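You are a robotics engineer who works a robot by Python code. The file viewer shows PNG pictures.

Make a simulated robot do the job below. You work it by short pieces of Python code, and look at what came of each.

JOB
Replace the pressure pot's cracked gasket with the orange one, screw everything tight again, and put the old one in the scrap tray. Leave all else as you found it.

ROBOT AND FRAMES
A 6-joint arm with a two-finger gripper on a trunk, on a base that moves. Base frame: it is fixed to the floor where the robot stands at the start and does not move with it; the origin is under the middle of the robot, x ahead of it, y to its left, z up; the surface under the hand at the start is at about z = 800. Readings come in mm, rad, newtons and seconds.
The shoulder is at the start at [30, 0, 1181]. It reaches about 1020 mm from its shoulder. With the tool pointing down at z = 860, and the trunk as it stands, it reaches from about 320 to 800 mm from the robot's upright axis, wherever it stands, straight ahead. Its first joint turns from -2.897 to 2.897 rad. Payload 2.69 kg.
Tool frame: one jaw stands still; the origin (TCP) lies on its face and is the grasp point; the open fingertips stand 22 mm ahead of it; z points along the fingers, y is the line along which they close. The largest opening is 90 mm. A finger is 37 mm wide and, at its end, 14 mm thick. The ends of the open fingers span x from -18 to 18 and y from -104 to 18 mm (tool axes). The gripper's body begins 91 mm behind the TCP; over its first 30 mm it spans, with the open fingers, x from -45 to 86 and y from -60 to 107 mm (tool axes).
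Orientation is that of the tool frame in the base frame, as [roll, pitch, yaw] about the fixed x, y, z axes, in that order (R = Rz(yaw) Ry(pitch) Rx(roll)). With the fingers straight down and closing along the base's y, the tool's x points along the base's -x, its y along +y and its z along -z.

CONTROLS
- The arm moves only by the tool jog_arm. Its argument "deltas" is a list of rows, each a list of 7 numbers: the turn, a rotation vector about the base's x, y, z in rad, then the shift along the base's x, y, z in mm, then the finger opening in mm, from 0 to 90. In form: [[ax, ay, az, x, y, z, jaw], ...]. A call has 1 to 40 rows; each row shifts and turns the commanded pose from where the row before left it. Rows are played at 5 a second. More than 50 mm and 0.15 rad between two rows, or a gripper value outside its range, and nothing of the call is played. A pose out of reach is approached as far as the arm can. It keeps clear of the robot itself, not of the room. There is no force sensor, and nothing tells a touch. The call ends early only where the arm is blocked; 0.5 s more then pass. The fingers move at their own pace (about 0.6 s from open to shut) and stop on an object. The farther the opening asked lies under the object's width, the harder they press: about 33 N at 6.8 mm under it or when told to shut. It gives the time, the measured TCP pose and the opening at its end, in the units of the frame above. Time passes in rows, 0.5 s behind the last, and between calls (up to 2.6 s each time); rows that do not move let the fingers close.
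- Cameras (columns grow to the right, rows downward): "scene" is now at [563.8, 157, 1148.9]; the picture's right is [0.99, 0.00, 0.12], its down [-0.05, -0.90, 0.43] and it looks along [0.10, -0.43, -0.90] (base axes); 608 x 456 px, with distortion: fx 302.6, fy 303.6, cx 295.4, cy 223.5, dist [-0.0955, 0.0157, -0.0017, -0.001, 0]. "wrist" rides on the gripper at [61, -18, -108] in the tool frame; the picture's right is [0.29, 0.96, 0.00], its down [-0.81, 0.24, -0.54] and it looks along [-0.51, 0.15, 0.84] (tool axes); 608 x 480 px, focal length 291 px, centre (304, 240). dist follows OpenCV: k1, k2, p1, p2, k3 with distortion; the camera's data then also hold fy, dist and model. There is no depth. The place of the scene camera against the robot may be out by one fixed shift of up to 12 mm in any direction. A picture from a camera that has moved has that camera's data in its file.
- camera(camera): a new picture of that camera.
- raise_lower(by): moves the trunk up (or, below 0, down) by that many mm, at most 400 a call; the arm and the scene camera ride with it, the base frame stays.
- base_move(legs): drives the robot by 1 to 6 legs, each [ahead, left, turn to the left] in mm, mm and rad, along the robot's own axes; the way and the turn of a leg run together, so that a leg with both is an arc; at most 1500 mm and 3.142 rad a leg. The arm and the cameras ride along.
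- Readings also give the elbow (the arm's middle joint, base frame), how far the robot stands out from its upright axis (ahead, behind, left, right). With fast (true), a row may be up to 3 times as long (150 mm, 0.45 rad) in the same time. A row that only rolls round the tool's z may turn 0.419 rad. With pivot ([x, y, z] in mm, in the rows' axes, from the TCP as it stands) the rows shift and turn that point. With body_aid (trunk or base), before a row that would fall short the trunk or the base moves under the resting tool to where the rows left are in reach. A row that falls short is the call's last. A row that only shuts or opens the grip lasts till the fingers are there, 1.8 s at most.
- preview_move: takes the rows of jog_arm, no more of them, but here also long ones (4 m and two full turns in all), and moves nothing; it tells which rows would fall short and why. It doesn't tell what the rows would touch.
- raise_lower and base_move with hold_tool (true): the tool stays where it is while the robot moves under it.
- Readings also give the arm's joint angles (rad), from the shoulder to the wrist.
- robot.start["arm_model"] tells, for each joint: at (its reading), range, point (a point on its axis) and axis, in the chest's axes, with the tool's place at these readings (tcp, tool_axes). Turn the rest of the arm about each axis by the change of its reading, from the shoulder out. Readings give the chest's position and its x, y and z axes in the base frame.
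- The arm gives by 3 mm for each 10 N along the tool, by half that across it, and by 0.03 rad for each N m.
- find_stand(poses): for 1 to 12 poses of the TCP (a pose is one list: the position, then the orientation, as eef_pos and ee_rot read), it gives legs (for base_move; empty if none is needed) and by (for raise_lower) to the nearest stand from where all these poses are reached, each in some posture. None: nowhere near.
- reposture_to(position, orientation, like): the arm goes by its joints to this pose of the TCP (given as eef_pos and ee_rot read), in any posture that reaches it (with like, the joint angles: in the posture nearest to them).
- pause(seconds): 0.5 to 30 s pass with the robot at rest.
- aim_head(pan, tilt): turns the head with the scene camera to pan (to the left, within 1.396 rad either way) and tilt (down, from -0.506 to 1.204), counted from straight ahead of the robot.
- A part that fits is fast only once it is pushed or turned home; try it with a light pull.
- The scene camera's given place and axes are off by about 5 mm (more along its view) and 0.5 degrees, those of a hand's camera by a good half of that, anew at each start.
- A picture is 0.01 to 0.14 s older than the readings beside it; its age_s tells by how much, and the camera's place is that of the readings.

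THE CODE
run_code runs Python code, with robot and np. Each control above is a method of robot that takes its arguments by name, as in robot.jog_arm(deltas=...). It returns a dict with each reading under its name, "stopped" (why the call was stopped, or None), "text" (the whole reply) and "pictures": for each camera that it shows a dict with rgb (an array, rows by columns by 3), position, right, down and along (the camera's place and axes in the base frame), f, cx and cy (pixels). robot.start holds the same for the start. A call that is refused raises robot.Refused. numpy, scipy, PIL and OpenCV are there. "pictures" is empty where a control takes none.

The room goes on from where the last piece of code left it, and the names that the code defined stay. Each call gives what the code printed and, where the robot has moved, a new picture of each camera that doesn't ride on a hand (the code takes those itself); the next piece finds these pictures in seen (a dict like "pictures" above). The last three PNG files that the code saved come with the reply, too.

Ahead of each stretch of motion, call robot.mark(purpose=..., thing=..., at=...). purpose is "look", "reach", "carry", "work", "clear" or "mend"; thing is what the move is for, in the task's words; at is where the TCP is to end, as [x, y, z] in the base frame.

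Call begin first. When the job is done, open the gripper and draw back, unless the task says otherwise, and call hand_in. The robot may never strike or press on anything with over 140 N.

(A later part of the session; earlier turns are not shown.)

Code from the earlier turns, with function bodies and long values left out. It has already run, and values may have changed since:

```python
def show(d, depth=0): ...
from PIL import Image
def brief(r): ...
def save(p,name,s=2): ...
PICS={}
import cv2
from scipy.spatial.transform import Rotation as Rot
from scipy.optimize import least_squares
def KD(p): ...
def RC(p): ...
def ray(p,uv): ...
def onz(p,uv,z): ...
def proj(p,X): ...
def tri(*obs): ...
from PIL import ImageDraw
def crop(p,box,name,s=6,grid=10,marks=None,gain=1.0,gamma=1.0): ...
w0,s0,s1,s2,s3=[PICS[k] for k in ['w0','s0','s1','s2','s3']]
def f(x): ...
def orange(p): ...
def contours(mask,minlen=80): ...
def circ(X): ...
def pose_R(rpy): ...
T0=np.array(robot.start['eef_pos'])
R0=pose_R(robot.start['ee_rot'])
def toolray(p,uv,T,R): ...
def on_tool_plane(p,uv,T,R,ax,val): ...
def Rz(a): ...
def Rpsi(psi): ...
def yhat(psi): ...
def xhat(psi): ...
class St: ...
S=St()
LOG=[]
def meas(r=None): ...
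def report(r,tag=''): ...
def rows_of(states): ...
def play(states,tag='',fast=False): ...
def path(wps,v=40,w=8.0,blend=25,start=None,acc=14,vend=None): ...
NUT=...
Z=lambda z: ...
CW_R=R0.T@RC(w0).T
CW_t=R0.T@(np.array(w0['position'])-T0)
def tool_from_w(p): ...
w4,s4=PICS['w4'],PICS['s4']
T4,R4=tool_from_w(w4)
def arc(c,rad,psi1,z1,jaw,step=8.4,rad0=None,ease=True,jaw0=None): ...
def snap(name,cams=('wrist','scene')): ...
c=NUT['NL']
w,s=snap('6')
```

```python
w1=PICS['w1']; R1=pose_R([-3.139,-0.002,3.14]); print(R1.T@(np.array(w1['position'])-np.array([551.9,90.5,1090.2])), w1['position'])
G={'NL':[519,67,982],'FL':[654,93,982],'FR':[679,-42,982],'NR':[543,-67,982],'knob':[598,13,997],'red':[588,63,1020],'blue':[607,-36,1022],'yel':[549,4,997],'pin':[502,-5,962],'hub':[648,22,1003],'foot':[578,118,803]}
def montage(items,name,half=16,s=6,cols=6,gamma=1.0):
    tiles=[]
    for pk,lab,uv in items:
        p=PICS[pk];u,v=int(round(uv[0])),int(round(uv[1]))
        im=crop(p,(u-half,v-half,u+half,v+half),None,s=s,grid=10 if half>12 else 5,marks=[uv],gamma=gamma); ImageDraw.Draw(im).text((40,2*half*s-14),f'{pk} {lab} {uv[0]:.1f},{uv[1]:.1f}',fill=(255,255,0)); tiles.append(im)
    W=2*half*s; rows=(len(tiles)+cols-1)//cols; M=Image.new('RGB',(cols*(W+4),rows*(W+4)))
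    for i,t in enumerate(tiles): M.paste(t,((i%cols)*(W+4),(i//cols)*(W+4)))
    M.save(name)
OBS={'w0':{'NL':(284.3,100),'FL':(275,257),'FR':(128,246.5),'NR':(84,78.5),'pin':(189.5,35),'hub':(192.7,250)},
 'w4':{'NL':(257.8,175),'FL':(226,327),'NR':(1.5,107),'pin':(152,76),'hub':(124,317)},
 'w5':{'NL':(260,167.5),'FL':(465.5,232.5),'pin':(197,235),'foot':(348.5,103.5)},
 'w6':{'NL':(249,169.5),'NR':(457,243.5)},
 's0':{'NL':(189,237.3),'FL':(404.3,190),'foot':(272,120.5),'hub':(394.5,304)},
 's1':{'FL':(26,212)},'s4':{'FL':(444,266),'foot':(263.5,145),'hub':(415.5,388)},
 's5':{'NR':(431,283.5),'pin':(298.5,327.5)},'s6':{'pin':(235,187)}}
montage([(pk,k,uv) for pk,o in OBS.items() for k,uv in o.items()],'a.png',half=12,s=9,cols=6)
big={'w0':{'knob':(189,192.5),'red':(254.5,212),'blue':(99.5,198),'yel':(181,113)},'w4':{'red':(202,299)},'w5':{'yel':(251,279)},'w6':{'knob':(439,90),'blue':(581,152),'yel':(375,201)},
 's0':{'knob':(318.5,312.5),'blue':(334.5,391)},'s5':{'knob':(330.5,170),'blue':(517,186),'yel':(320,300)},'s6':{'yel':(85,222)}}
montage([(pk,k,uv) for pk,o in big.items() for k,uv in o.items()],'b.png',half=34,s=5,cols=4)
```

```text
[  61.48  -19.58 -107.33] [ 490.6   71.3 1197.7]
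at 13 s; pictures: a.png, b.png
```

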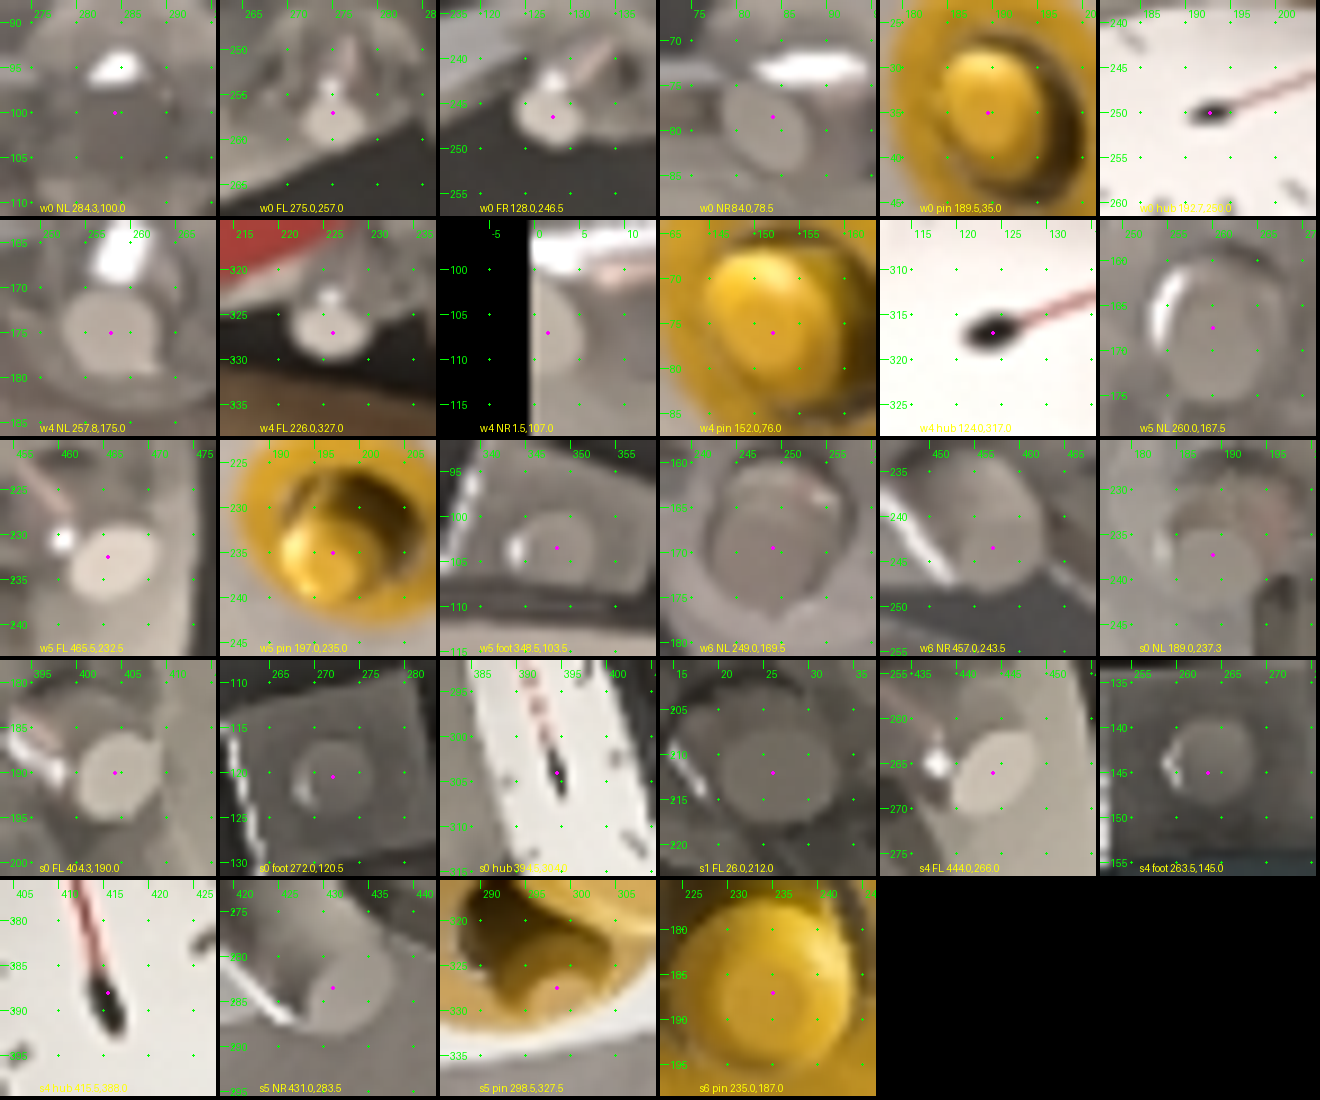

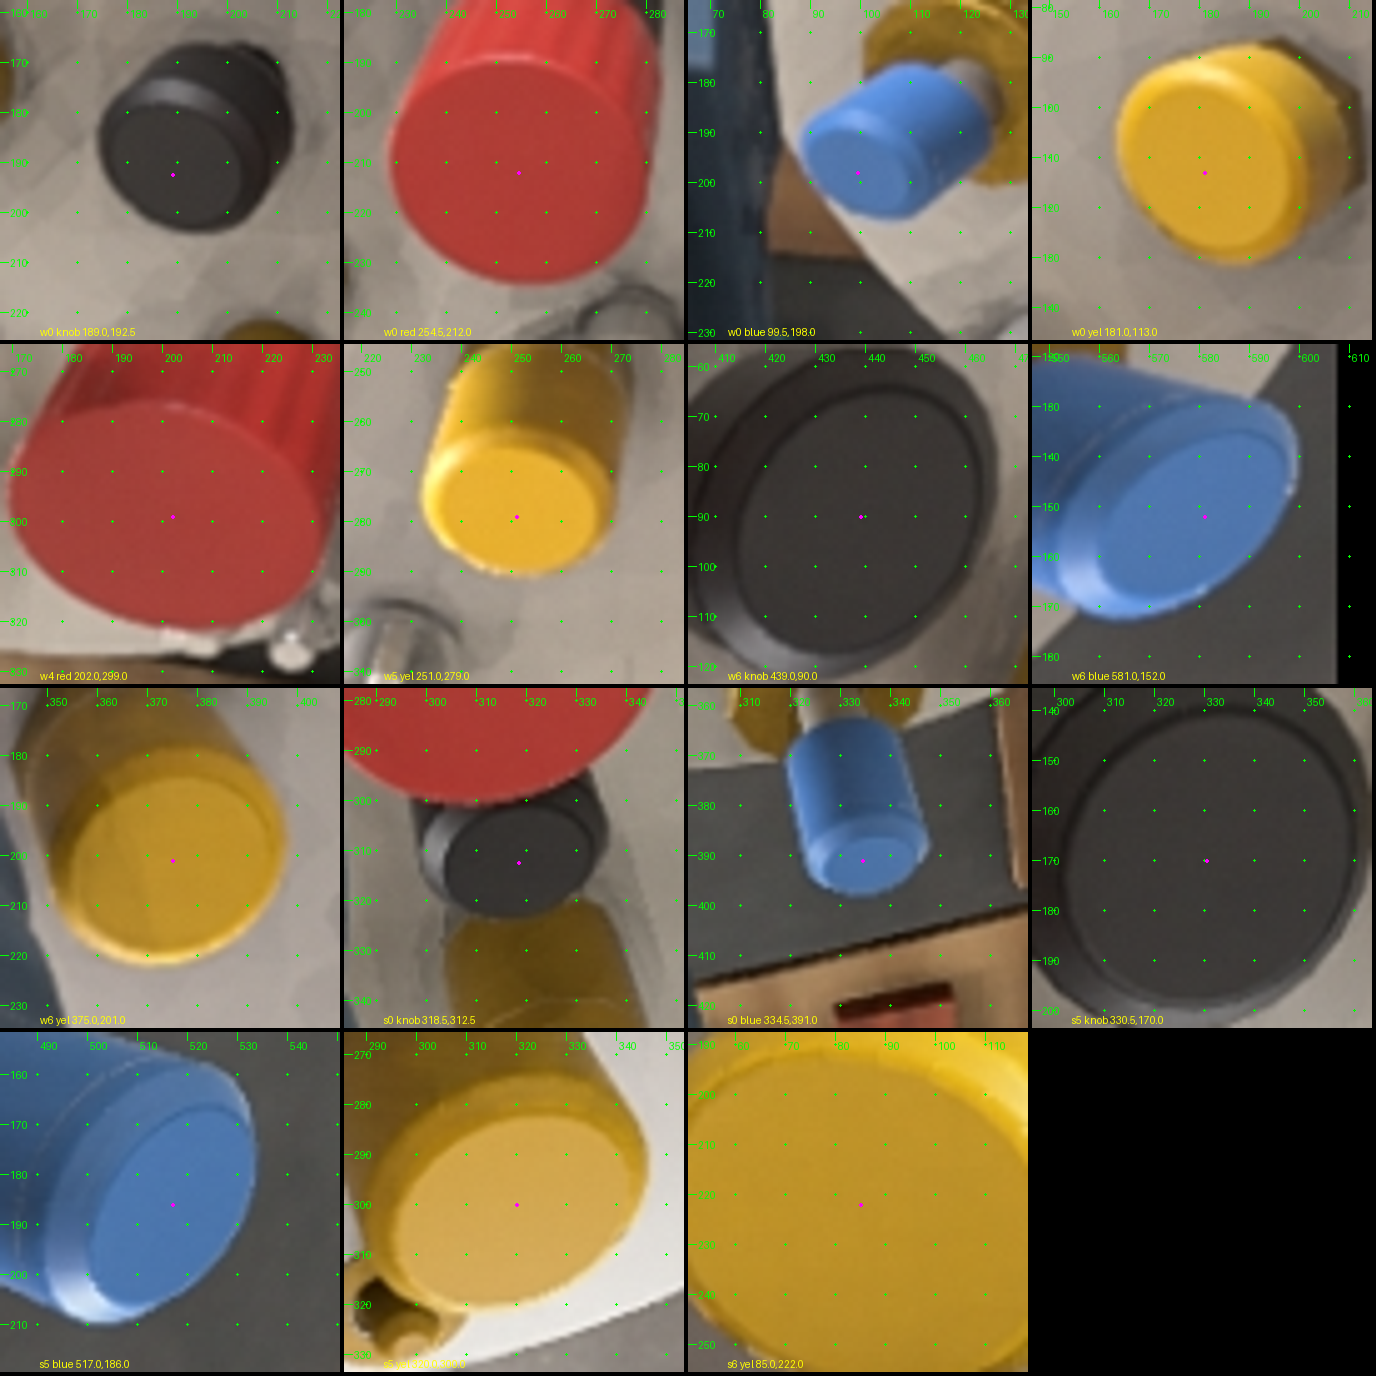

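```python
CW_t=np.array([61.2,-18.3,-107.8])
for k,p in PICS.items():
    if k in('w0','w1','w4','w5','w6'):
        T,R=tool_from_w(p); p['T'],p['R']=T,R
        if 's'+k[1:] in PICS and k!='w1': PICS['s'+k[1:]]['T'],PICS['s'+k[1:]]['R']=T,R
OBS={'w0':{'NL':(284.5,100.5),'FL':(275,257.8),'FR':(127.6,246.8),'NR':(83.2,79.5),'hub':(192.7,250),'knob':(189,192.5),'red':(254.3,211.5),'blue':(99.3,198),'yel':(181,113)},
 'w4':{'NL':(257.8,174.9),'FL':(225.7,327.1),'hub':(123.8,317),'red':(201,298.8)},
 'w5':{'NL':(260.1,170.3),'FL':(466.2,233.1),'foot':(348.8,103.6),'yel':(251.2,278.2)},
 'w6':{'NL':(248.5,170.6),'NR':(457.9,244),'knob':(439,90.3),'blue':(579,151.7),'yel':(375.2,202)},
 's0':{'NL':(189.2,239),'FL':(404.6,190.5),'foot':(272,120.6),'hub':(394.4,304),'knob':(318.4,312.3),'blue':(334.3,391.2),'red':(312,271)},
 's1':{'FL':(26.3,212.3)},'s4':{'FL':(444.1,266),'foot':(264.2,144),'hub':(415.3,389)},
 's5':{'NR':(432.5,284.3),'knob':(331,169.7),'blue':(517,186.3),'yel':(320,301)},'s6':{'yel':(85,224)}}
for nm,uv in {'r1':((426.8,351.5),(110,197.3),None),'r2':((383.5,211),(89,32),None),'r3':((363.3,369),(23.5,206.5),None)}.items():
    OBS.setdefault('s3',{})[nm]=uv[0]; OBS.setdefault('s2',{})[nm]=uv[1]
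OBS['s4']['r3']=(432,41); OBS['s4']['r1']=(502.5,47); OBS['w5']['r3']=(542.5,64)
G.update(r1=[820,265,810],r2=[775,455,810],r3=[725,243,810])
CAL={'wrist':np.zeros(6),'scene':np.zeros(6)}
def cam(p,cal=None,dp=None):
    """picture with its corrected place and axes"""
    c=(cal or CAL)[p['cam']]; Rc=RC(p).T; q=dict(p)
    pos=np.array(p['position'],float)+Rc@c[:3]; Rc=Rc@Rot.from_rotvec(c[3:6]/1000).as_matrix()
    if dp is None: dp=p.get('dp')
    if dp is not None: pos=pos+dp[:3]; Rc=Rot.from_rotvec(dp[3:]/1000).as_matrix()@Rc
    q['position']=pos;q['right'],q['down'],q['along']=Rc.T; return q
def BA(verbose=True,sp=0.5,sr=1.5):
    pk=list(OBS); cnt={}
    for o in OBS.values():
        for k in o: cnt[k]=cnt.get(k,0)+1
    nm=[k for k in cnt if cnt[k]>1]
    x0=np.r_[CAL['wrist'],CAL['scene'],np.zeros(6*len(pk)),np.array([G[k] for k in nm],float).ravel()]
    def f(x,det=False):
        cal={'wrist':x[:6],'scene':x[6:12]}; dp=x[12:12+6*len(pk)].reshape(-1,6); P=dict(zip(nm,x[12+6*len(pk):].reshape(-1,3))); out=[];D={}
        for i,k in enumerate(pk):
            ks=[n for n in OBS[k] if n in P]
            if not ks: continue
            e=proj(cam(PICS[k],cal,dp[i]),np.array([P[n] for n in ks]))-np.array([OBS[k][n] for n in ks]); out.append(e.ravel()/0.5); D[k]=dict(zip(ks,e.round(1).tolist()))
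        out+=[x[:3]/2.0,x[3:6]/5,x[6:9]/6,x[9:12]/9,(dp[:,:3]/sp).ravel(),(dp[:,3:]/sr).ravel()]
        return (D,P,dp) if det else np.concatenate(out)
    o=least_squares(f,x0,loss='soft_l1',f_scale=2); D,P,dp=f(o.x,True)
    CAL['wrist']=o.x[:6];CAL['scene']=o.x[6:12]
    for i,k in enumerate(pk): PICS[k]['dp']=dp[i]
    sd=np.sqrt(np.diag(np.linalg.inv(o.jac.T@o.jac)))
    G.update(P)
    print('cost',o.cost,'n',len(o.fun)-len(x0)); print(CAL,sd[:12])
    for i,k in enumerate(nm): print(k,P[k],sd[12+6*len(pk)+3*i:][:3])
    if verbose:
        for i,k in enumerate(pk): print(k,dp[i],D.get(k))
BA()
```

```text
cost 41.2362497349631 n 56
{'wrist': array([ 1.86,  3.19, -7.47, -7.98,  6.72, -1.13]), 'scene': array([  1.38,  -2.03,  -2.6 , -17.88,  -0.49,  -3.65])} [0.66 1.05 1.17 2.87 2.81 2.29 0.68 1.28 1.12 3.12 2.88 1.75]
NL [519.56  70.17 986.25] [0.31 0.4  2.17]
FL [651.98  96.19 986.03] [1.04 0.54 2.37]
NR [545.28 -58.36 989.41] [0.48 1.07 2.15]
hub [ 646.82   26.83 1008.96] [1.02 0.65 2.09]
knob [ 597.96   18.73 1002.59] [0.65 0.61 2.14]
red [ 588.62   68.64 1024.44] [0.61 0.45 2.02]
blue [ 607.54  -32.6  1026.04] [0.75 0.96 1.94]
yel [ 544.04    8.   1000.64] [0.36 0.59 2.02]
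foot [579.28 113.97 805.33] [0.97 0.87 5.5 ]
r3 [728.28 237.73 806.19] [2.04 1.48 4.58]
r1 [819.33 255.73 804.79] [3.07 1.73 4.88]
r2 [783.03 458.12 800.69] [3.84 5.13 8.21]
w0 [ 0.38  0.66 -0.21  1.52 -0.88 -0.26] {'NL': [-0.2, 0.3], 'FL': [-0.3, 0.3], 'NR': [-0.1, 0.2], 'hub': [-0.5, 0.3], 'knob': [1.0, -0.8], 'red': [-0.2, 0.1], 'blue': [0.1, -0.1], 'yel': [0.7, -0.2]}
w4 [ 0.1   0.39 -0.13  0.12  0.07  0.62] {'NL': [-0.1, 0.1], 'FL': [-0.1, -0.4], 'hub': [0.1, 0.4], 'red': [0.3, -0.1]}
w5 [0.   0.75 0.52 0.29 0.16 1.02] {'NL': [-0.5, -0.3], 'FL': [0.7, -0.2], 'foot': [-0.2, -0.3], 'yel': [0.3, 0.5], 'r3': [-0.1, 0.1]}
w6 [-0.29  1.74  0.14  0.9   0.17 -1.02] {'NL': [0.0, -0.1], 'NR': [-0.3, 0.2], 'knob': [-0.2, -0.4], 'blue': [0.2, 0.3], 'yel': [-0.3, 0.0]}
s0 [ 0.2  -0.29  0.25 -0.51 -0.32  0.52] {'NL': [0.0, -0.0], 'FL': [-0.1, -0.0], 'foot': [0.2, -0.1], 'hub': [-0.3, -0.2], 'knob': [-0.1, 0.7], 'blue': [0.5, -0.1], 'red': [-0.0, 0.1]}
s1 [-0.26 -0.04 -0.01 -0.06  0.46 -0.15] {'FL': [-0.1, 0.1]}
s4 [-0.68 -0.35 -0.38  0.23  1.02 -0.08] {'FL': [-0.2, 0.1], 'foot': [0.1, 0.3], 'hub': [-0.2, -0.1], 'r3': [0.1, 0.0], 'r1': [-0.1, -0.4]}
s5 [-0.04 -1.76  0.04 -0.51  0.07  0.28] {'NR': [0.0, -0.1], 'knob': [0.4, -0.1], 'blue': [-0.2, 0.1], 'yel': [0.1, 0.2]}
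s6 [ 0.45 -1.06 -0.25 -0.65 -0.25 -0.35] {'yel': [-0.1, -0.2]}
s3 [ 0.06 -0.2   0.06 -0.57 -0.31 -0.51] {'r1': [0.0, 0.4], 'r2': [0.0, -0.1], 'r3': [0.1, -0.0]}
s2 [ 0.    0.06 -0.    0.12 -0.05 -0.02] {'r1': [0.2, 0.1], 'r2': [-0.1, 0.1], 'r3': [-0.1, -0.2]}
at 13 s; pictures: none, as the robot has not moved
```

```python
for n in '456':
    w,s=PICS['w'+n],PICS['s'+n]
    print(n,RC(w)@(np.array(s['position'])-np.array(w['position'])), Rot.from_matrix(RC(w)@RC(s).T).as_rotvec()*1000, s['head'], w['age_s'],s['age_s'])
for l in LOG: print(l['tag'],l['T'],l['q'])
for n in '456': print(PICS['w'+n]['T'], np.degrees(Rot.from_matrix(PICS['w'+n]['R']@Rpsi(PICS['w'+n].get('psi',10.5)).T).as_rotvec()))
w=robot.camera(camera='wrist')['pictures']['wrist']; print(w['position'],PICS['w6']['position'])
g1=cv2.cvtColor(w['rgb'],cv2.COLOR_RGB2GRAY);g0=cv2.cvtColor(PICS['w6']['rgb'],cv2.COLOR_RGB2GRAY)
pts=np.array([[248.5,170.6],[457.9,244],[439,90],[579,151],[375,202]],np.float32)
print(cv2.calcOpticalFlowPyrLK(g0,g1,pts,None,winSize=(41,41))[0]-pts)
```

```text
4 [56.7  66.2  97.48] [-147.03 -744.35 1700.51] [-0.248, 0.443] 0.038 0.039
5 [57.03 66.49 96.97] [-146.19 -744.52 1699.73] [-0.248, 0.443] 0.047 0.048
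6 [56.61 65.75 97.06] [-147.03 -743.34 1700.03] [-0.248, 0.443] 0.023 0.024
above NL [ 513.    93.1 1033.4] [-0.192, 0.45, 0.0, 1.974, -0.005, 0.714, 0.017]
wind1 [ 542.9   71.3 1028. ] [-0.138, 0.506, 0.0, 1.892, 0.002, 0.738, 1.496]
wind2 [ 523.1   40.4 1022.5] [-0.08, 0.478, 0.0, 1.967, 0.0, 0.696, 2.967]
[ 513.42   93.02 1032.44] [-0.24 -0.16 -0.37]
[ 542.87   70.84 1026.91] [ 0.02 -0.06 -0.07]
[ 523.28   39.63 1020.53] [ 0.07  0.18 -0.53]
[ 578.3   72.5 1128.2] [ 578.3   72.5 1128.2]
[[-0.04 -0.04]
 [ 0.02  0.01]
 [-0.02 -0.15]
 [ 0.06 -0.01]
 [-0.12 -0.07]]
at 13 s; pictures: none, as the robot has not moved
```

```python
CAL={'wrist':np.zeros(10),'scene':np.zeros(10)}
def cam(p,cal=None,dp=None):
    c=(cal or CAL)[p['cam']]; Rc=RC(p).T; q=dict(p)
    pos=np.array(p['position'],float)+Rc@c[:3]; Rc=Rc@Rot.from_rotvec(c[3:6]/1000).as_matrix()
    if p['cam']=='scene': pos=pos+(cal or CAL).get('shift',0)
    if dp is None: dp=p.get('dp')
    if dp is not None: pos=pos+dp[:3]; Rc=Rot.from_rotvec(dp[3:]/1000).as_matrix()@Rc
    q['position']=pos;q['right'],q['down'],q['along']=Rc.T
    q['f']=p['f']*(1+c[6]/100); q['fy']=p.get('fy',p['f'])*(1+c[6]/100); q['cx']=p['cx']+c[7]; q['cy']=p['cy']+c[8]
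    d=np.array(p.get('dist',[0,0,0,0,0]),float).copy(); d[0]+=c[9]/100; q['dist']=d
    return q
def BA(verbose=True,sp=0.4,sr=1.2,sf=0.01,sc=0.7,sk=0.01,ssh=6,square=True,extra=None):
    pk=list(OBS); cnt={}
    for o in OBS.values():
        for k in o: cnt[k]=cnt.get(k,0)+1
    nm=[k for k in cnt if cnt[k]>1 or k=='FR']; n0=23
    x0=np.r_[CAL['wrist'],CAL['scene'],CAL.get('shift',np.zeros(3)),np.zeros(6*len(pk)),np.array([G[k] for k in nm],float).ravel()]
    def f(x,det=False):
        cal={'wrist':x[:10],'scene':x[10:20],'shift':x[20:23]}; dp=x[n0:n0+6*len(pk)].reshape(-1,6); P=dict(zip(nm,x[n0+6*len(pk):].reshape(-1,3))); out=[];D={}
        for i,k in enumerate(pk):
            ks=[n for n in OBS[k] if n in P]
            if not ks: continue
            e=proj(cam(PICS[k],cal,dp[i]),np.array([P[n] for n in ks]))-np.array([OBS[k][n] for n in ks]); out.append(e.ravel()/0.4); D[k]=dict(zip(ks,e.round(1).tolist()))
        out+=[x[:3]/2.0,x[3:6]/5,x[6:10]/[sf,sc,sc,sk],x[10:13]/4,x[13:16]/9,x[16:20]/[sf,sc,sc,sk],x[20:23]/ssh,(dp[:,:3]/sp).ravel(),(dp[:,3:]/sr).ravel()]
        if square:
            c=(P['NL']+P['FL']+P['FR']+P['NR'])/4; a=P['NL']-c
            out+=[(P['FL']-c-Rz(-90)@a)/0.1,(P['FR']-c-Rz(180)@a)/0.1,(P['NR']-c-Rz(90)@a)/0.1,np.array([a[2]/0.1])]
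        if extra: out.append(extra(P,cal))
        return (D,P,dp) if det else np.concatenate(out)
    o=least_squares(f,x0,loss='soft_l1',f_scale=2); D,P,dp=f(o.x,True)
    CAL['wrist']=o.x[:10];CAL['scene']=o.x[10:20];CAL['shift']=o.x[20:23]
    for i,k in enumerate(pk): PICS[k]['dp']=dp[i]
    sd=np.sqrt(np.diag(np.linalg.inv(o.jac.T@o.jac)))
    G.update(P)
    print('cost',round(o.cost,1),'n',len(o.fun)-len(x0)); print(CAL); print('sd',sd[:n0])
    print('; '.join(f"{k} {P[k]}" for k in nm))
    if verbose:
        for i,k in enumerate(pk): print(k,dp[i],D.get(k))
BA(verbose=True); BA(verbose=False,sf=1.5,sc=3,sk=3)
```

```text
cost 26.3 n 65
{'wrist': array([ 1.46,  0.24, -0.89, -2.48,  2.5 ,  2.91, -0.  , -0.43, -0.07, -0.  ]), 'scene': array([  1.81,  -1.11,  -4.7 , -13.19,  -0.33,  -2.72,  -0.  ,  -0.23,   0.17,  -0.  ]), 'shift': array([ -0.78,  -4.04, -10.28])}
sd [0.52 1.16 1.71 2.3  2.24 1.95 0.01 0.61 0.61 0.01 0.49 1.03 0.84 2.65 2.55 1.42 0.01 0.65 0.67 0.01 0.4  0.4  2.25]
NL [519.36  68.97 979.5 ]; FL [650.27  94.06 979.51]; FR [675.33 -36.84 979.51]; NR [544.39 -61.9  979.5 ]; hub [ 645.54   25.08 1001.6 ]; knob [597.65  16.46 994.05]; red [ 587.63   67.08 1017.77]; blue [ 607.15  -35.37 1017.37]; yel [543.42   5.5  991.43]; foot [578.36 112.82 801.72]; r3 [724.9  234.16 803.76]; r1 [814.35 252.08 802.61]; r2 [776.38 448.51 803.66]
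w0 [-0.09  0.12 -0.06  0.5   0.1  -1.35] {'NL': [-0.1, 1.3], 'FL': [-0.0, 0.3], 'FR': [-0.0, -0.2], 'NR': [-0.3, 0.0], 'hub': [-0.2, 0.3], 'knob': [0.8, -0.7], 'red': [-0.1, 0.2], 'blue': [-0.1, -0.3], 'yel': [0.3, -0.6]}
w4 [-0.05 -0.06 -0.28 -0.2   0.52 -0.06] {'NL': [-0.1, 0.1], 'FL': [-0.1, -0.2], 'hub': [0.0, 0.0], 'red': [0.1, -0.1]}
w5 [ 0.13 -0.16  0.24 -0.51 -0.21  0.57] {'NL': [-0.2, 0.1], 'FL': [0.1, -0.0], 'foot': [0.0, 0.1], 'yel': [0.2, 0.1], 'r3': [-0.0, -0.1]}
w6 [0.02 0.12 0.14 0.2  0.23 0.64] {'NL': [-0.4, 0.3], 'NR': [0.2, -0.0], 'knob': [-0.1, -0.1], 'blue': [-0.1, -0.0], 'yel': [0.4, -0.1]}
s0 [ 0.08  0.12  0.22 -0.33  0.05  0.4 ] {'NL': [-0.2, -0.8], 'FL': [-0.4, 0.2], 'foot': [-0.1, -0.1], 'hub': [-0.2, -0.0], 'knob': [0.4, 0.3], 'blue': [1.0, 0.2], 'red': [-0.0, 0.0]}
s1 [-0.04  0.13 -0.04  0.27  0.09 -0.  ] {'FL': [-0.0, -0.1]}
s4 [-0.11 -0.1  -0.1   0.06  0.25 -0.01] {'FL': [-0.0, 0.1], 'foot': [-0.0, -0.0], 'hub': [-0.0, -0.0], 'r3': [0.1, 0.3], 'r1': [-0.1, -0.3]}
s5 [-0.04 -0.18 -0.21  0.24 -0.22  0.02] {'NR': [-0.1, -0.3], 'knob': [0.2, 0.0], 'blue': [-0.1, 0.1], 'yel': [-0.0, 0.1]}
s6 [ 0.04  0.07  0.05  0.07 -0.04  0.  ] {'yel': [-0.0, 0.0]}
s3 [ 0.02 -0.15  0.04 -0.39 -0.14 -0.36] {'r1': [-0.0, 0.2], 'r2': [0.0, -0.1], 'r3': [0.0, 0.0]}
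s2 [ 0.06  0.08  0.01  0.19 -0.22 -0.04] {'r1': [0.2, 0.1], 'r2': [-0.1, 0.1], 'r3': [-0.0, -0.3]}
cost 24.0 n 65
{'wrist': array([ 1.05,  0.57, -0.54, -1.97,  3.02,  3.08, -0.62, -1.04, -0.39, -0.38]), 'scene': array([  1.33,  -1.48,  -2.7 , -11.75,  -1.75,  -2.02,  -0.66,  -1.09,   0.32,  -0.27]), 'shift': array([-0.73, -4.08, -8.2 ])}
sd [0.61 1.23 1.72 3.39 2.65 2.05 0.61 1.03 1.32 0.35 0.63 1.17 1.5  4.8  3.48 1.53 0.53 1.47 1.87 0.41 0.45 0.4  2.65]
NL [519.25  68.99 980.18]; FL [650.59  94.18 980.19]; FR [675.77 -37.16 980.19]; NR [544.39 -62.33 980.19]; hub [ 645.78   25.03 1002.38]; knob [597.68  16.41 994.77]; red [ 587.66   67.11 1018.52]; blue [ 607.2   -35.47 1018.21]; yel [543.41   5.41 992.13]; foot [578.66 113.57 801.74]; r3 [723.8  234.97 807.6 ]; r1 [812.86 252.91 806.94]; r2 [772.91 446.21 812.41]
at 13 s; pictures: none, as the robot has not moved
```

```python
BA(verbose=False)
C=lambda k: cam(PICS[k])
pts_w5=[(183,230),(190,200),(210,166),(240,139),(300,115),(340,111),(400,125),(440,153),(470,195),(476,232),(465,275),(200,304),(187,270),(260,342)]
pts_w6=[(198,10),(198,70),(205,110),(215,142),(420,252),(500,221),(590,134)]
pts_s5=[(5,60),(15,140),(40,200),(75,255),(260,339),(330,328),(400,293),(460,228),(500,145),(507,70),(500,10)]
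def edge_refine(p,pts,cen,rng=3):
    g=cv2.GaussianBlur(cv2.cvtColor(p['rgb'],cv2.COLOR_RGB2GRAY).astype(np.float32),(0,0),0.6); out=[]
    from scipy.ndimage import map_coordinates
    for uv,n in zip(pts,cen):
        t=np.arange(-rng,rng+.01,0.1); v=map_coordinates(g,[uv[1]+t*n[1],uv[0]+t*n[0]],order=3,mode='nearest'); d=-np.gradient(v); i=np.argmax(d); out.append(np.r_[uv+t[i]*n,d[i]*10])
    return np.array(out)
x=np.array([597.3,16.1,951,113])
for it in range(2):
    E={}
    for k in ['w0','w4','w5','w6','s0','s1','s4','s5','s6']:
        p=C(k);a=np.radians(np.arange(0,360,4.));U=np.c_[np.cos(a),np.sin(a),0*a];X=np.r_[x[:3]]+U*x[3]
        ok=((X-p['position'])@p['along']>0.55*np.linalg.norm(X-p['position'],axis=1))&(((X-p['position'])*U).sum(1)>-3)
        uv=proj(p,X[ok]);t=proj(p,X[ok]+np.cross([0,0,1],U[ok]))-uv;n=np.c_[t[:,1],-t[:,0]];n/=np.linalg.norm(n,axis=1)[:,None]; n*=np.sign(((proj(p,X[ok]+U[ok])-uv)*n).sum(1))[:,None]
        h,w_=p['rgb'].shape[:2];m=(uv[:,0]>5)&(uv[:,0]<w_-5)&(uv[:,1]>5)&(uv[:,1]<h-5)
        e=edge_refine(p,uv[m],n[m],4 if it==0 else 2.5); E[k]=e[e[:,2]>18][:,:2]
    def f(x): return np.concatenate([np.hypot(*(onz(C(k),e,x[2])[:,:2]-x[:2]).T)-x[3] for k,e in E.items() if len(e)>1])
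    o=least_squares(f,x,loss='cauchy',f_scale=0.4); x=o.x; print(x,np.median(abs(o.fun)),len(o.fun))
LID=x
w6=C('w6');w4=C('w4')
crop(w6,(200,125,300,205),'a.png',s=10)
print(tri((w4,(220.8,166)),(w6,(284,186.5))),tri((w4,(292.7,185.3)),(w6,(208.5,160))))
```

```text
cost 26.3 n 65
{'wrist': array([ 1.46,  0.24, -0.88, -2.48,  2.5 ,  2.91, -0.  , -0.43, -0.07, -0.  ]), 'scene': array([  1.81,  -1.11,  -4.7 , -13.19,  -0.33,  -2.72,  -0.  ,  -0.23,   0.17,  -0.  ]), 'shift': array([ -0.78,  -4.04, -10.28])}
sd [0.52 1.16 1.71 2.3  2.24 1.95 0.01 0.61 0.61 0.01 0.49 1.03 0.84 2.65 2.55 1.42 0.01 0.65 0.67 0.01 0.4  0.4  2.25]
NL [519.36  68.97 979.5 ]; FL [650.27  94.06 979.51]; FR [675.33 -36.84 979.51]; NR [544.39 -61.9  979.5 ]; hub [ 645.54   25.08 1001.6 ]; knob [597.65  16.46 994.05]; red [ 587.63   67.08 1017.77]; blue [ 607.15  -35.37 1017.37]; yel [543.42   5.5  991.43]; foot [578.36 112.82 801.72]; r3 [724.9  234.16 803.76]; r1 [814.35 252.08 802.61]; r2 [776.38 448.51 803.66]
[597.34  16.11 955.6  110.36] 0.20757723230003933 315
[597.38  16.09 955.68 110.27] 0.2042110326708837 315
(array([522.66,  48.78, 982.34]), [0.1, 0.1]) (array([515.  ,  89.06, 981.84]), [0.3, 0.3])
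at 13 s; pictures: a.png
```

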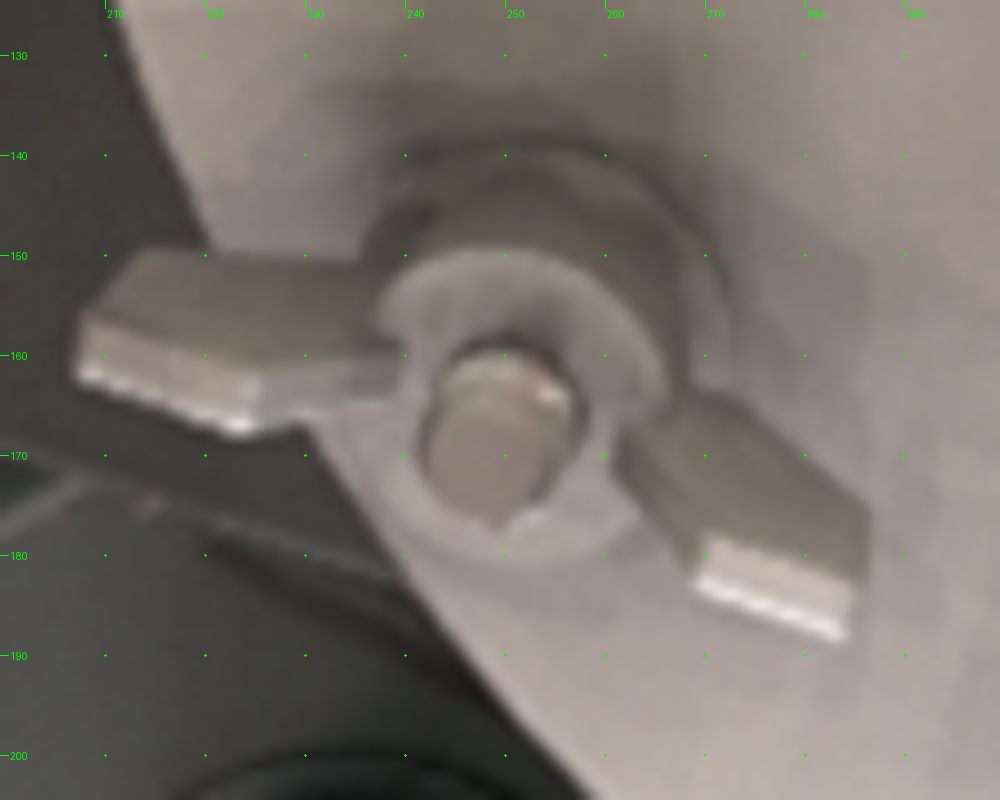

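```python
for k in NUT: NUT[k]=np.r_[G[k][:2],0]
OFF=np.array([-2.0,-1.4,0.6])
S.p=S.p+OFF   # from here on S.p is where the tool is expected to be
c=NUT['NL']
tgt=c+yhat(-165)*24+Z(987)
robot.mark(purpose='reach',thing='near left wing nut',at=[float(v) for v in tgt])
play(path([(c+yhat(-165)*25+Z(1003),-165,51),(tgt,-165,50)],v=16,acc=10),'down NL')
w,s=snap('7'); save(w,'a.png'); crop(w,(140,110,350,300),'b.png',s=5,marks=[proj(cam(w),G['NL'])])
```

```text
down NL t=14.7 cmd=[525.57  45.79 987.  ] psi=-165.0 | meas=[524.1  45.5 989.7] d=[-1.47 -0.29  2.7 ] dpsi=-0.10 lean=[ 0.15 -0.11] gap=50.4 q7=2.976 stop=None
  snap 7 T [524.58  45.99 987.97] d [-0.99  0.2   0.97] lean [0.09 0.09]
at 15 s; pictures: scene, a.png, b.png
```

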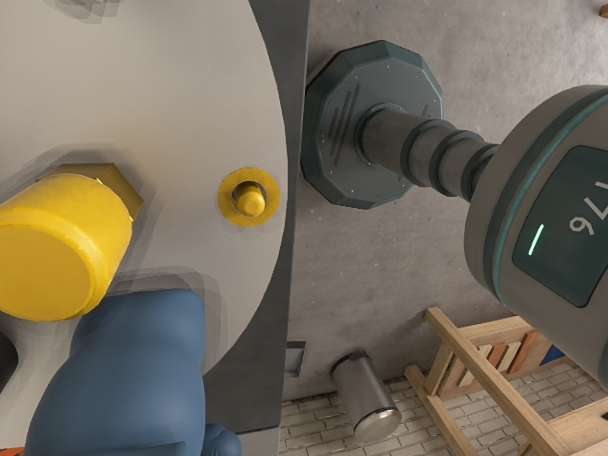

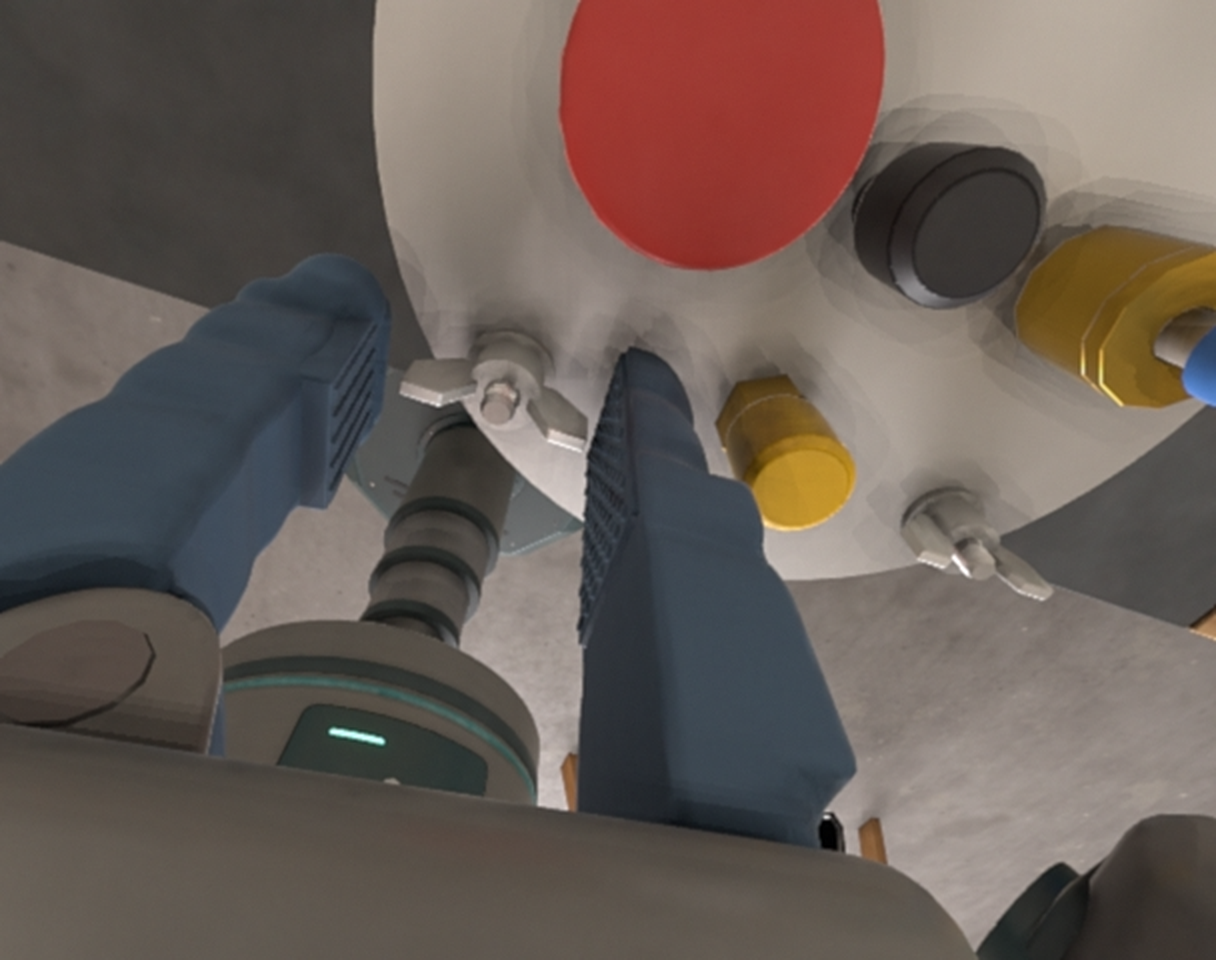

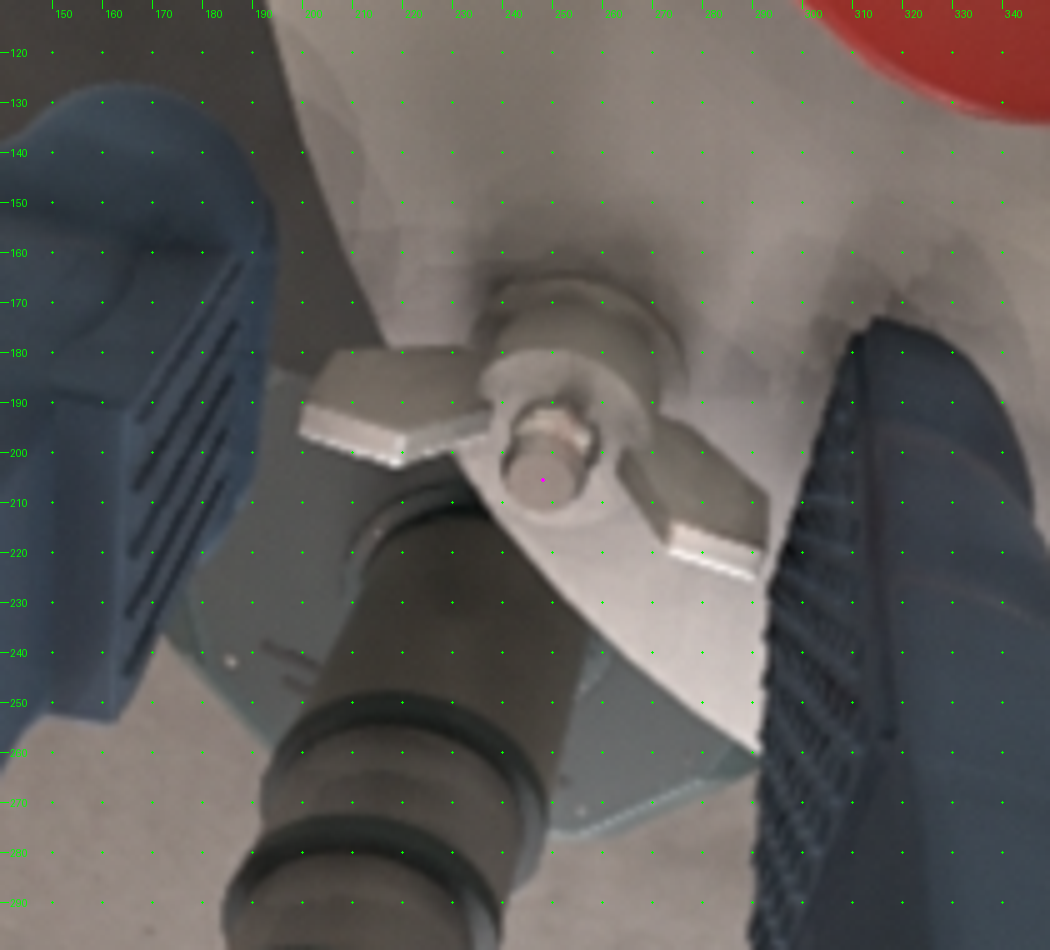

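```python
RN=20.7
robot.mark(purpose='work',thing='near left wing nut',at=[float(v) for v in c+yhat(-75)*RN+Z(988)])
g=c+yhat(-165)*RN+Z(987)+np.array([0.5,0,0])
play([(g,-165,47),(g,-165,32),(g,-165,32)],'grip')
w,s=snap('8'); crop(w,(140,110,350,300),'a.png',s=4,marks=[proj(cam(w),G['NL'])])
play(arc(c,RN,-75,987.5,32),'turn90')
w,s=snap('9'); crop(w,(140,110,350,300),'b.png',s=4,marks=[proj(cam(w),G['NL'])])
```

```text
grip t=15.6 cmd=[525.21  48.98 987.  ] psi=-165.0 | meas=[525.1  49.3 988.7] d=[-0.11  0.32  1.7 ] dpsi=-0.10 lean=[ 0.16 -0.17] gap=40.8 q7=2.985 stop=None
  snap 8 T [522.99  49.4  987.64] d [-2.23  0.42  0.64] lean [0.13 0.06]
turn90 t=18.4 cmd=[539.35  74.33 987.5 ] psi=-75.0 | meas=[539.1  73.6 989.9] d=[-0.25 -0.73  2.4 ] dpsi=0.25 lean=[-0.03 -0.01] gap=40.8 q7=1.452 stop=None
  snap 9 T [537.99  74.99 987.96] d [-1.36  0.66  0.46] lean [-0.02 -0.18]
at 18 s; pictures: scene, a.png, b.png
```

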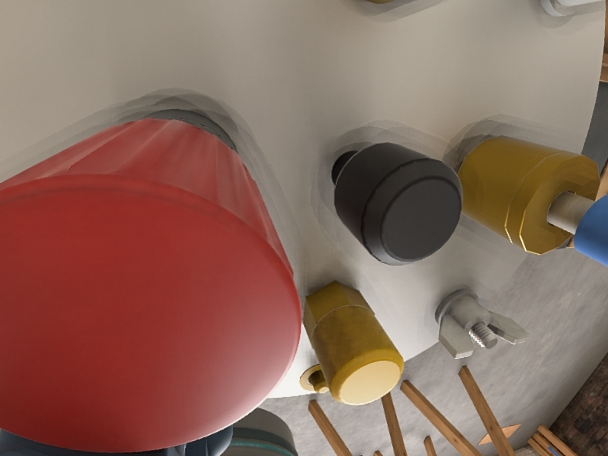

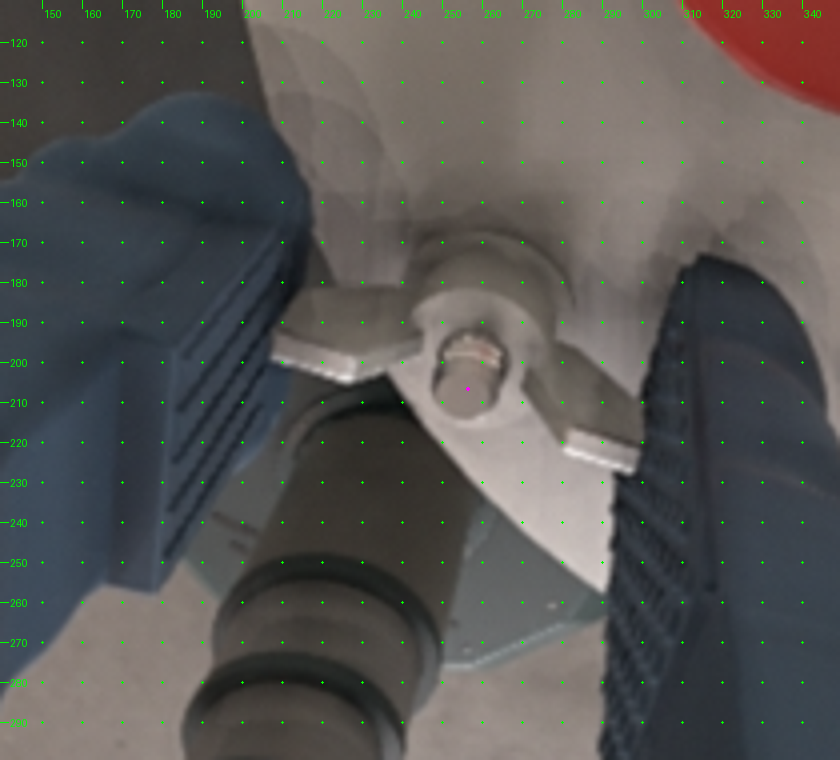

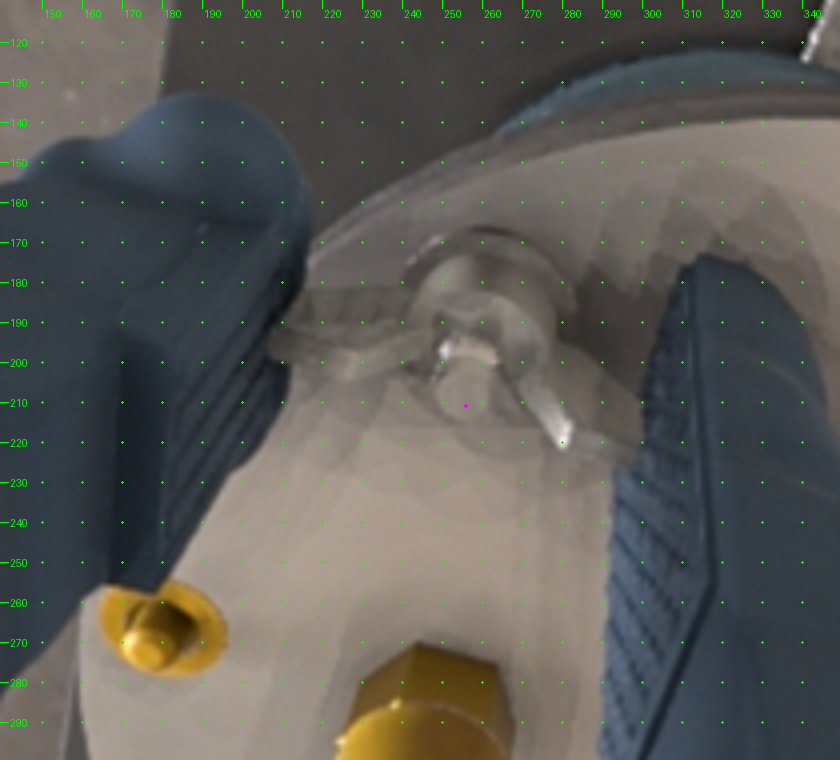

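```python
robot.mark(purpose='work',thing='near left wing nut',at=[float(v) for v in c+yhat(172)*RN+Z(989)])
play(arc(c,RN,50,988.3,32),'turn')
w,s=snap('10'); crop(w,(200,140,320,250),'a.png',s=7,marks=[proj(cam(w),G['NL'])])
play(arc(c,RN,172,989.2,32),'turn')
w,s=snap('11'); crop(w,(200,140,320,250),'b.png',s=7,marks=[proj(cam(w),G['NL'])])
crop(PICS['w8'],(200,140,320,250),'c.png',s=7,marks=[proj(C('w8'),G['NL'])])
```

```text
turn t=21.9 cmd=[503.5   82.28 988.3 ] psi=50.0 | meas=[504.1  83.  989.4] d=[0.6  0.72 1.1 ] dpsi=-0.06 lean=[-0.03  0.02] gap=40.8 q7=-0.698 stop=None
  snap 10 T [503.46  82.16 989.63] d [-0.04 -0.12  1.33] lean [ 0.12 -0.02]
turn t=25.4 cmd=[516.48  48.47 989.2 ] psi=172.0 | meas=[517.4  48.3 990.2] d=[ 0.92 -0.17  1.  ] dpsi=-0.02 lean=[ 0.08 -0.22] gap=40.8 q7=-2.892 stop=None
  snap 11 T [516.99  50.22 988.66] d [ 0.52  1.74 -0.54] lean [ 0.05 -0.04]
at 25 s; pictures: scene, a.png, b.png, c.png
```

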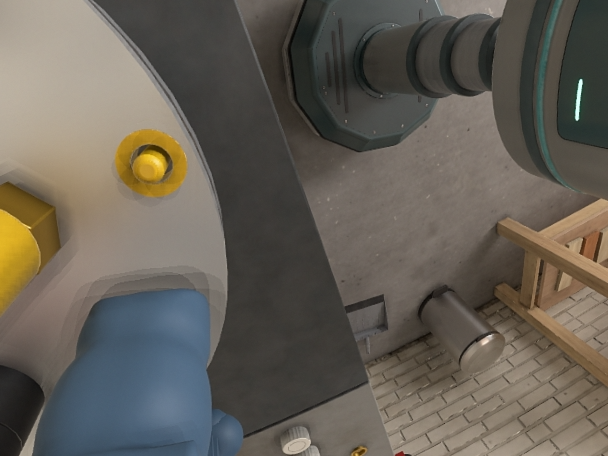

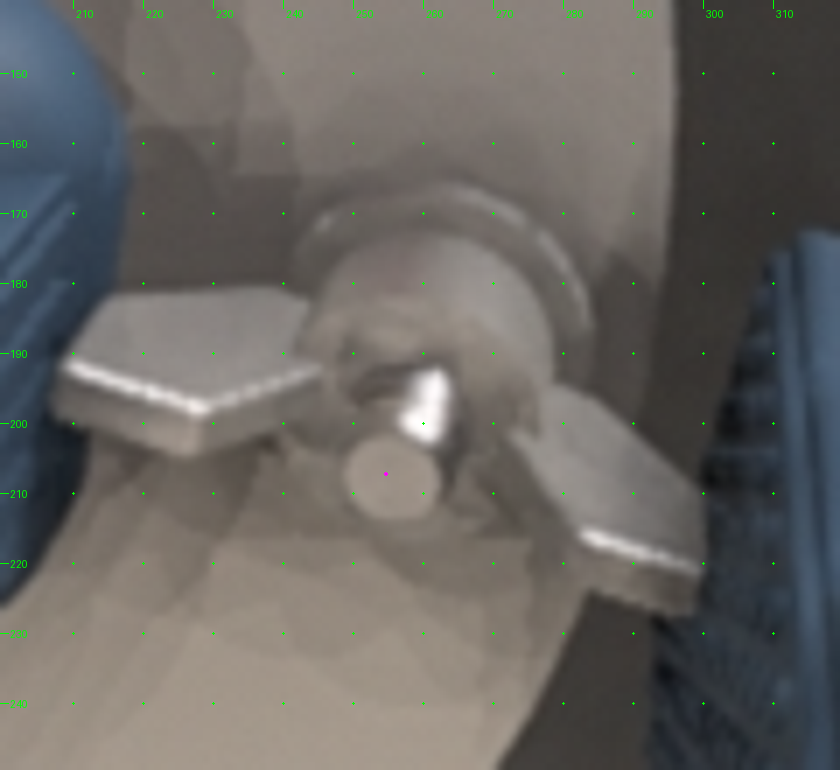

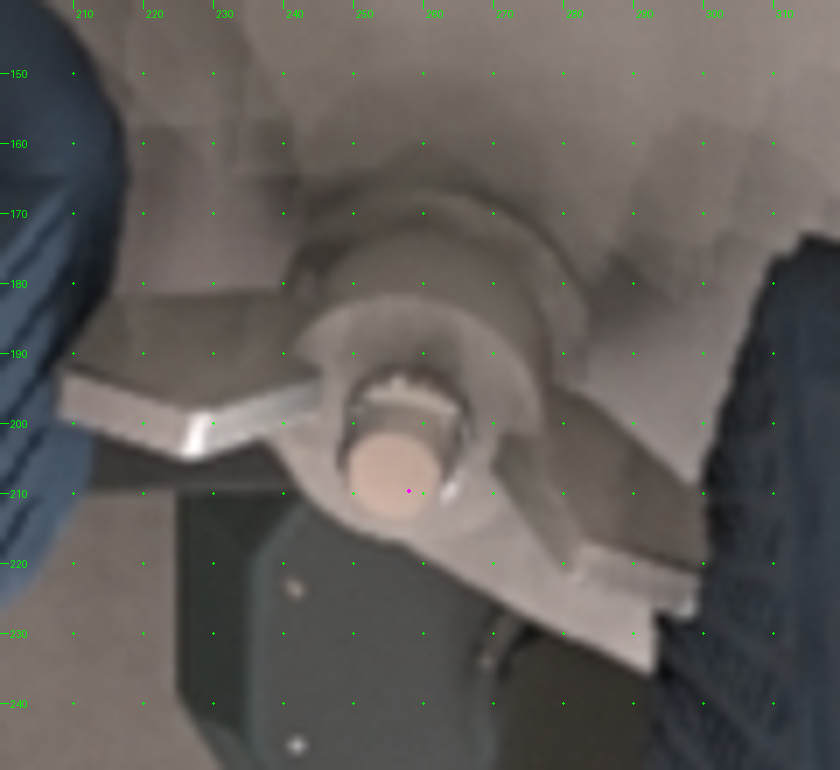

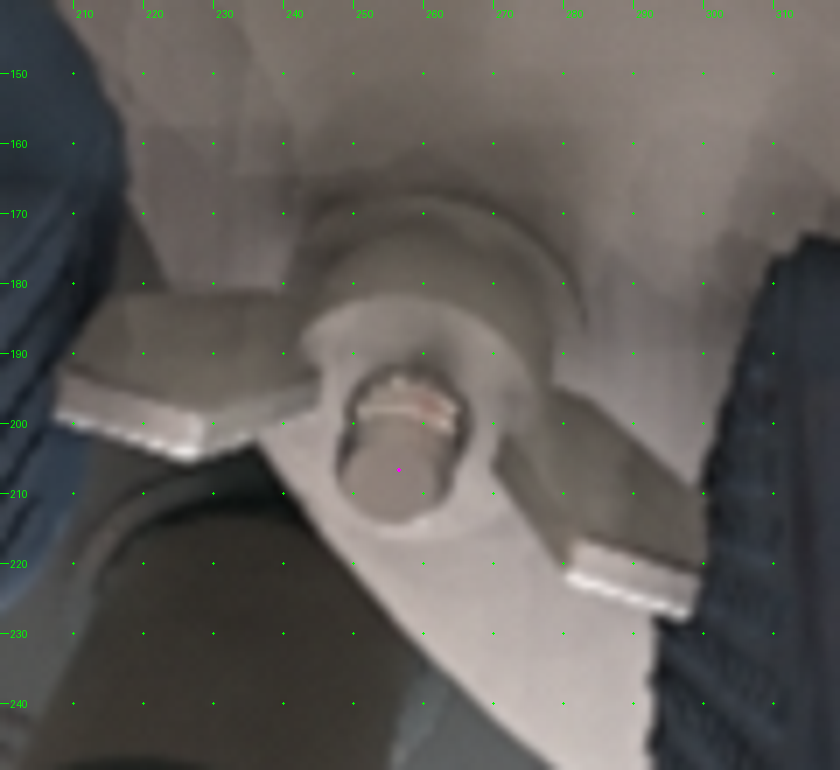

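```python
play([(S.p+Z(1.5),S.psi,32),(S.p+Z(3),S.psi,32)],'pull')
w,s=snap('12'); crop(w,(200,140,320,250),'a.png',s=7,marks=[proj(cam(w),G['NL'])])
def flow(a,b,pts,win=31):
    g0,g1=[cv2.cvtColor(PICS[k]['rgb'],cv2.COLOR_RGB2GRAY) for k in (a,b)]
    pts=np.array(pts,np.float32); return cv2.calcOpticalFlowPyrLK(g0,g1,pts,None,winSize=(win,win))[0]-pts
print(flow('w11','w12',[(255,207),(226,200),(290,222),(330,135),(400,230)],15))
print(flow('s11','s12',[(150,165),(30,200)],41))
```

```text
pull t=25.8 cmd=[516.48  48.47 992.2 ] psi=172.0 | meas=[517.4  48.3 990.2] d=[ 0.92 -0.17 -2.  ] dpsi=-0.02 lean=[-0.03 -0.2 ] gap=40.8 q7=-2.892 stop=None
  snap 12 T [517.03  50.14 988.59] d [ 0.55  1.67 -3.61] lean [ 0.01 -0.04]
[[ 0.04  0.05]
 [ 0.   -0.01]
 [ 0.02  0.02]
 [-0.02 -0.34]
 [ 0.03  0.2 ]]
[[ 0.11 -0.02]
 [ 0.01 -0.1 ]]
at 26 s; pictures: scene, a.png
```

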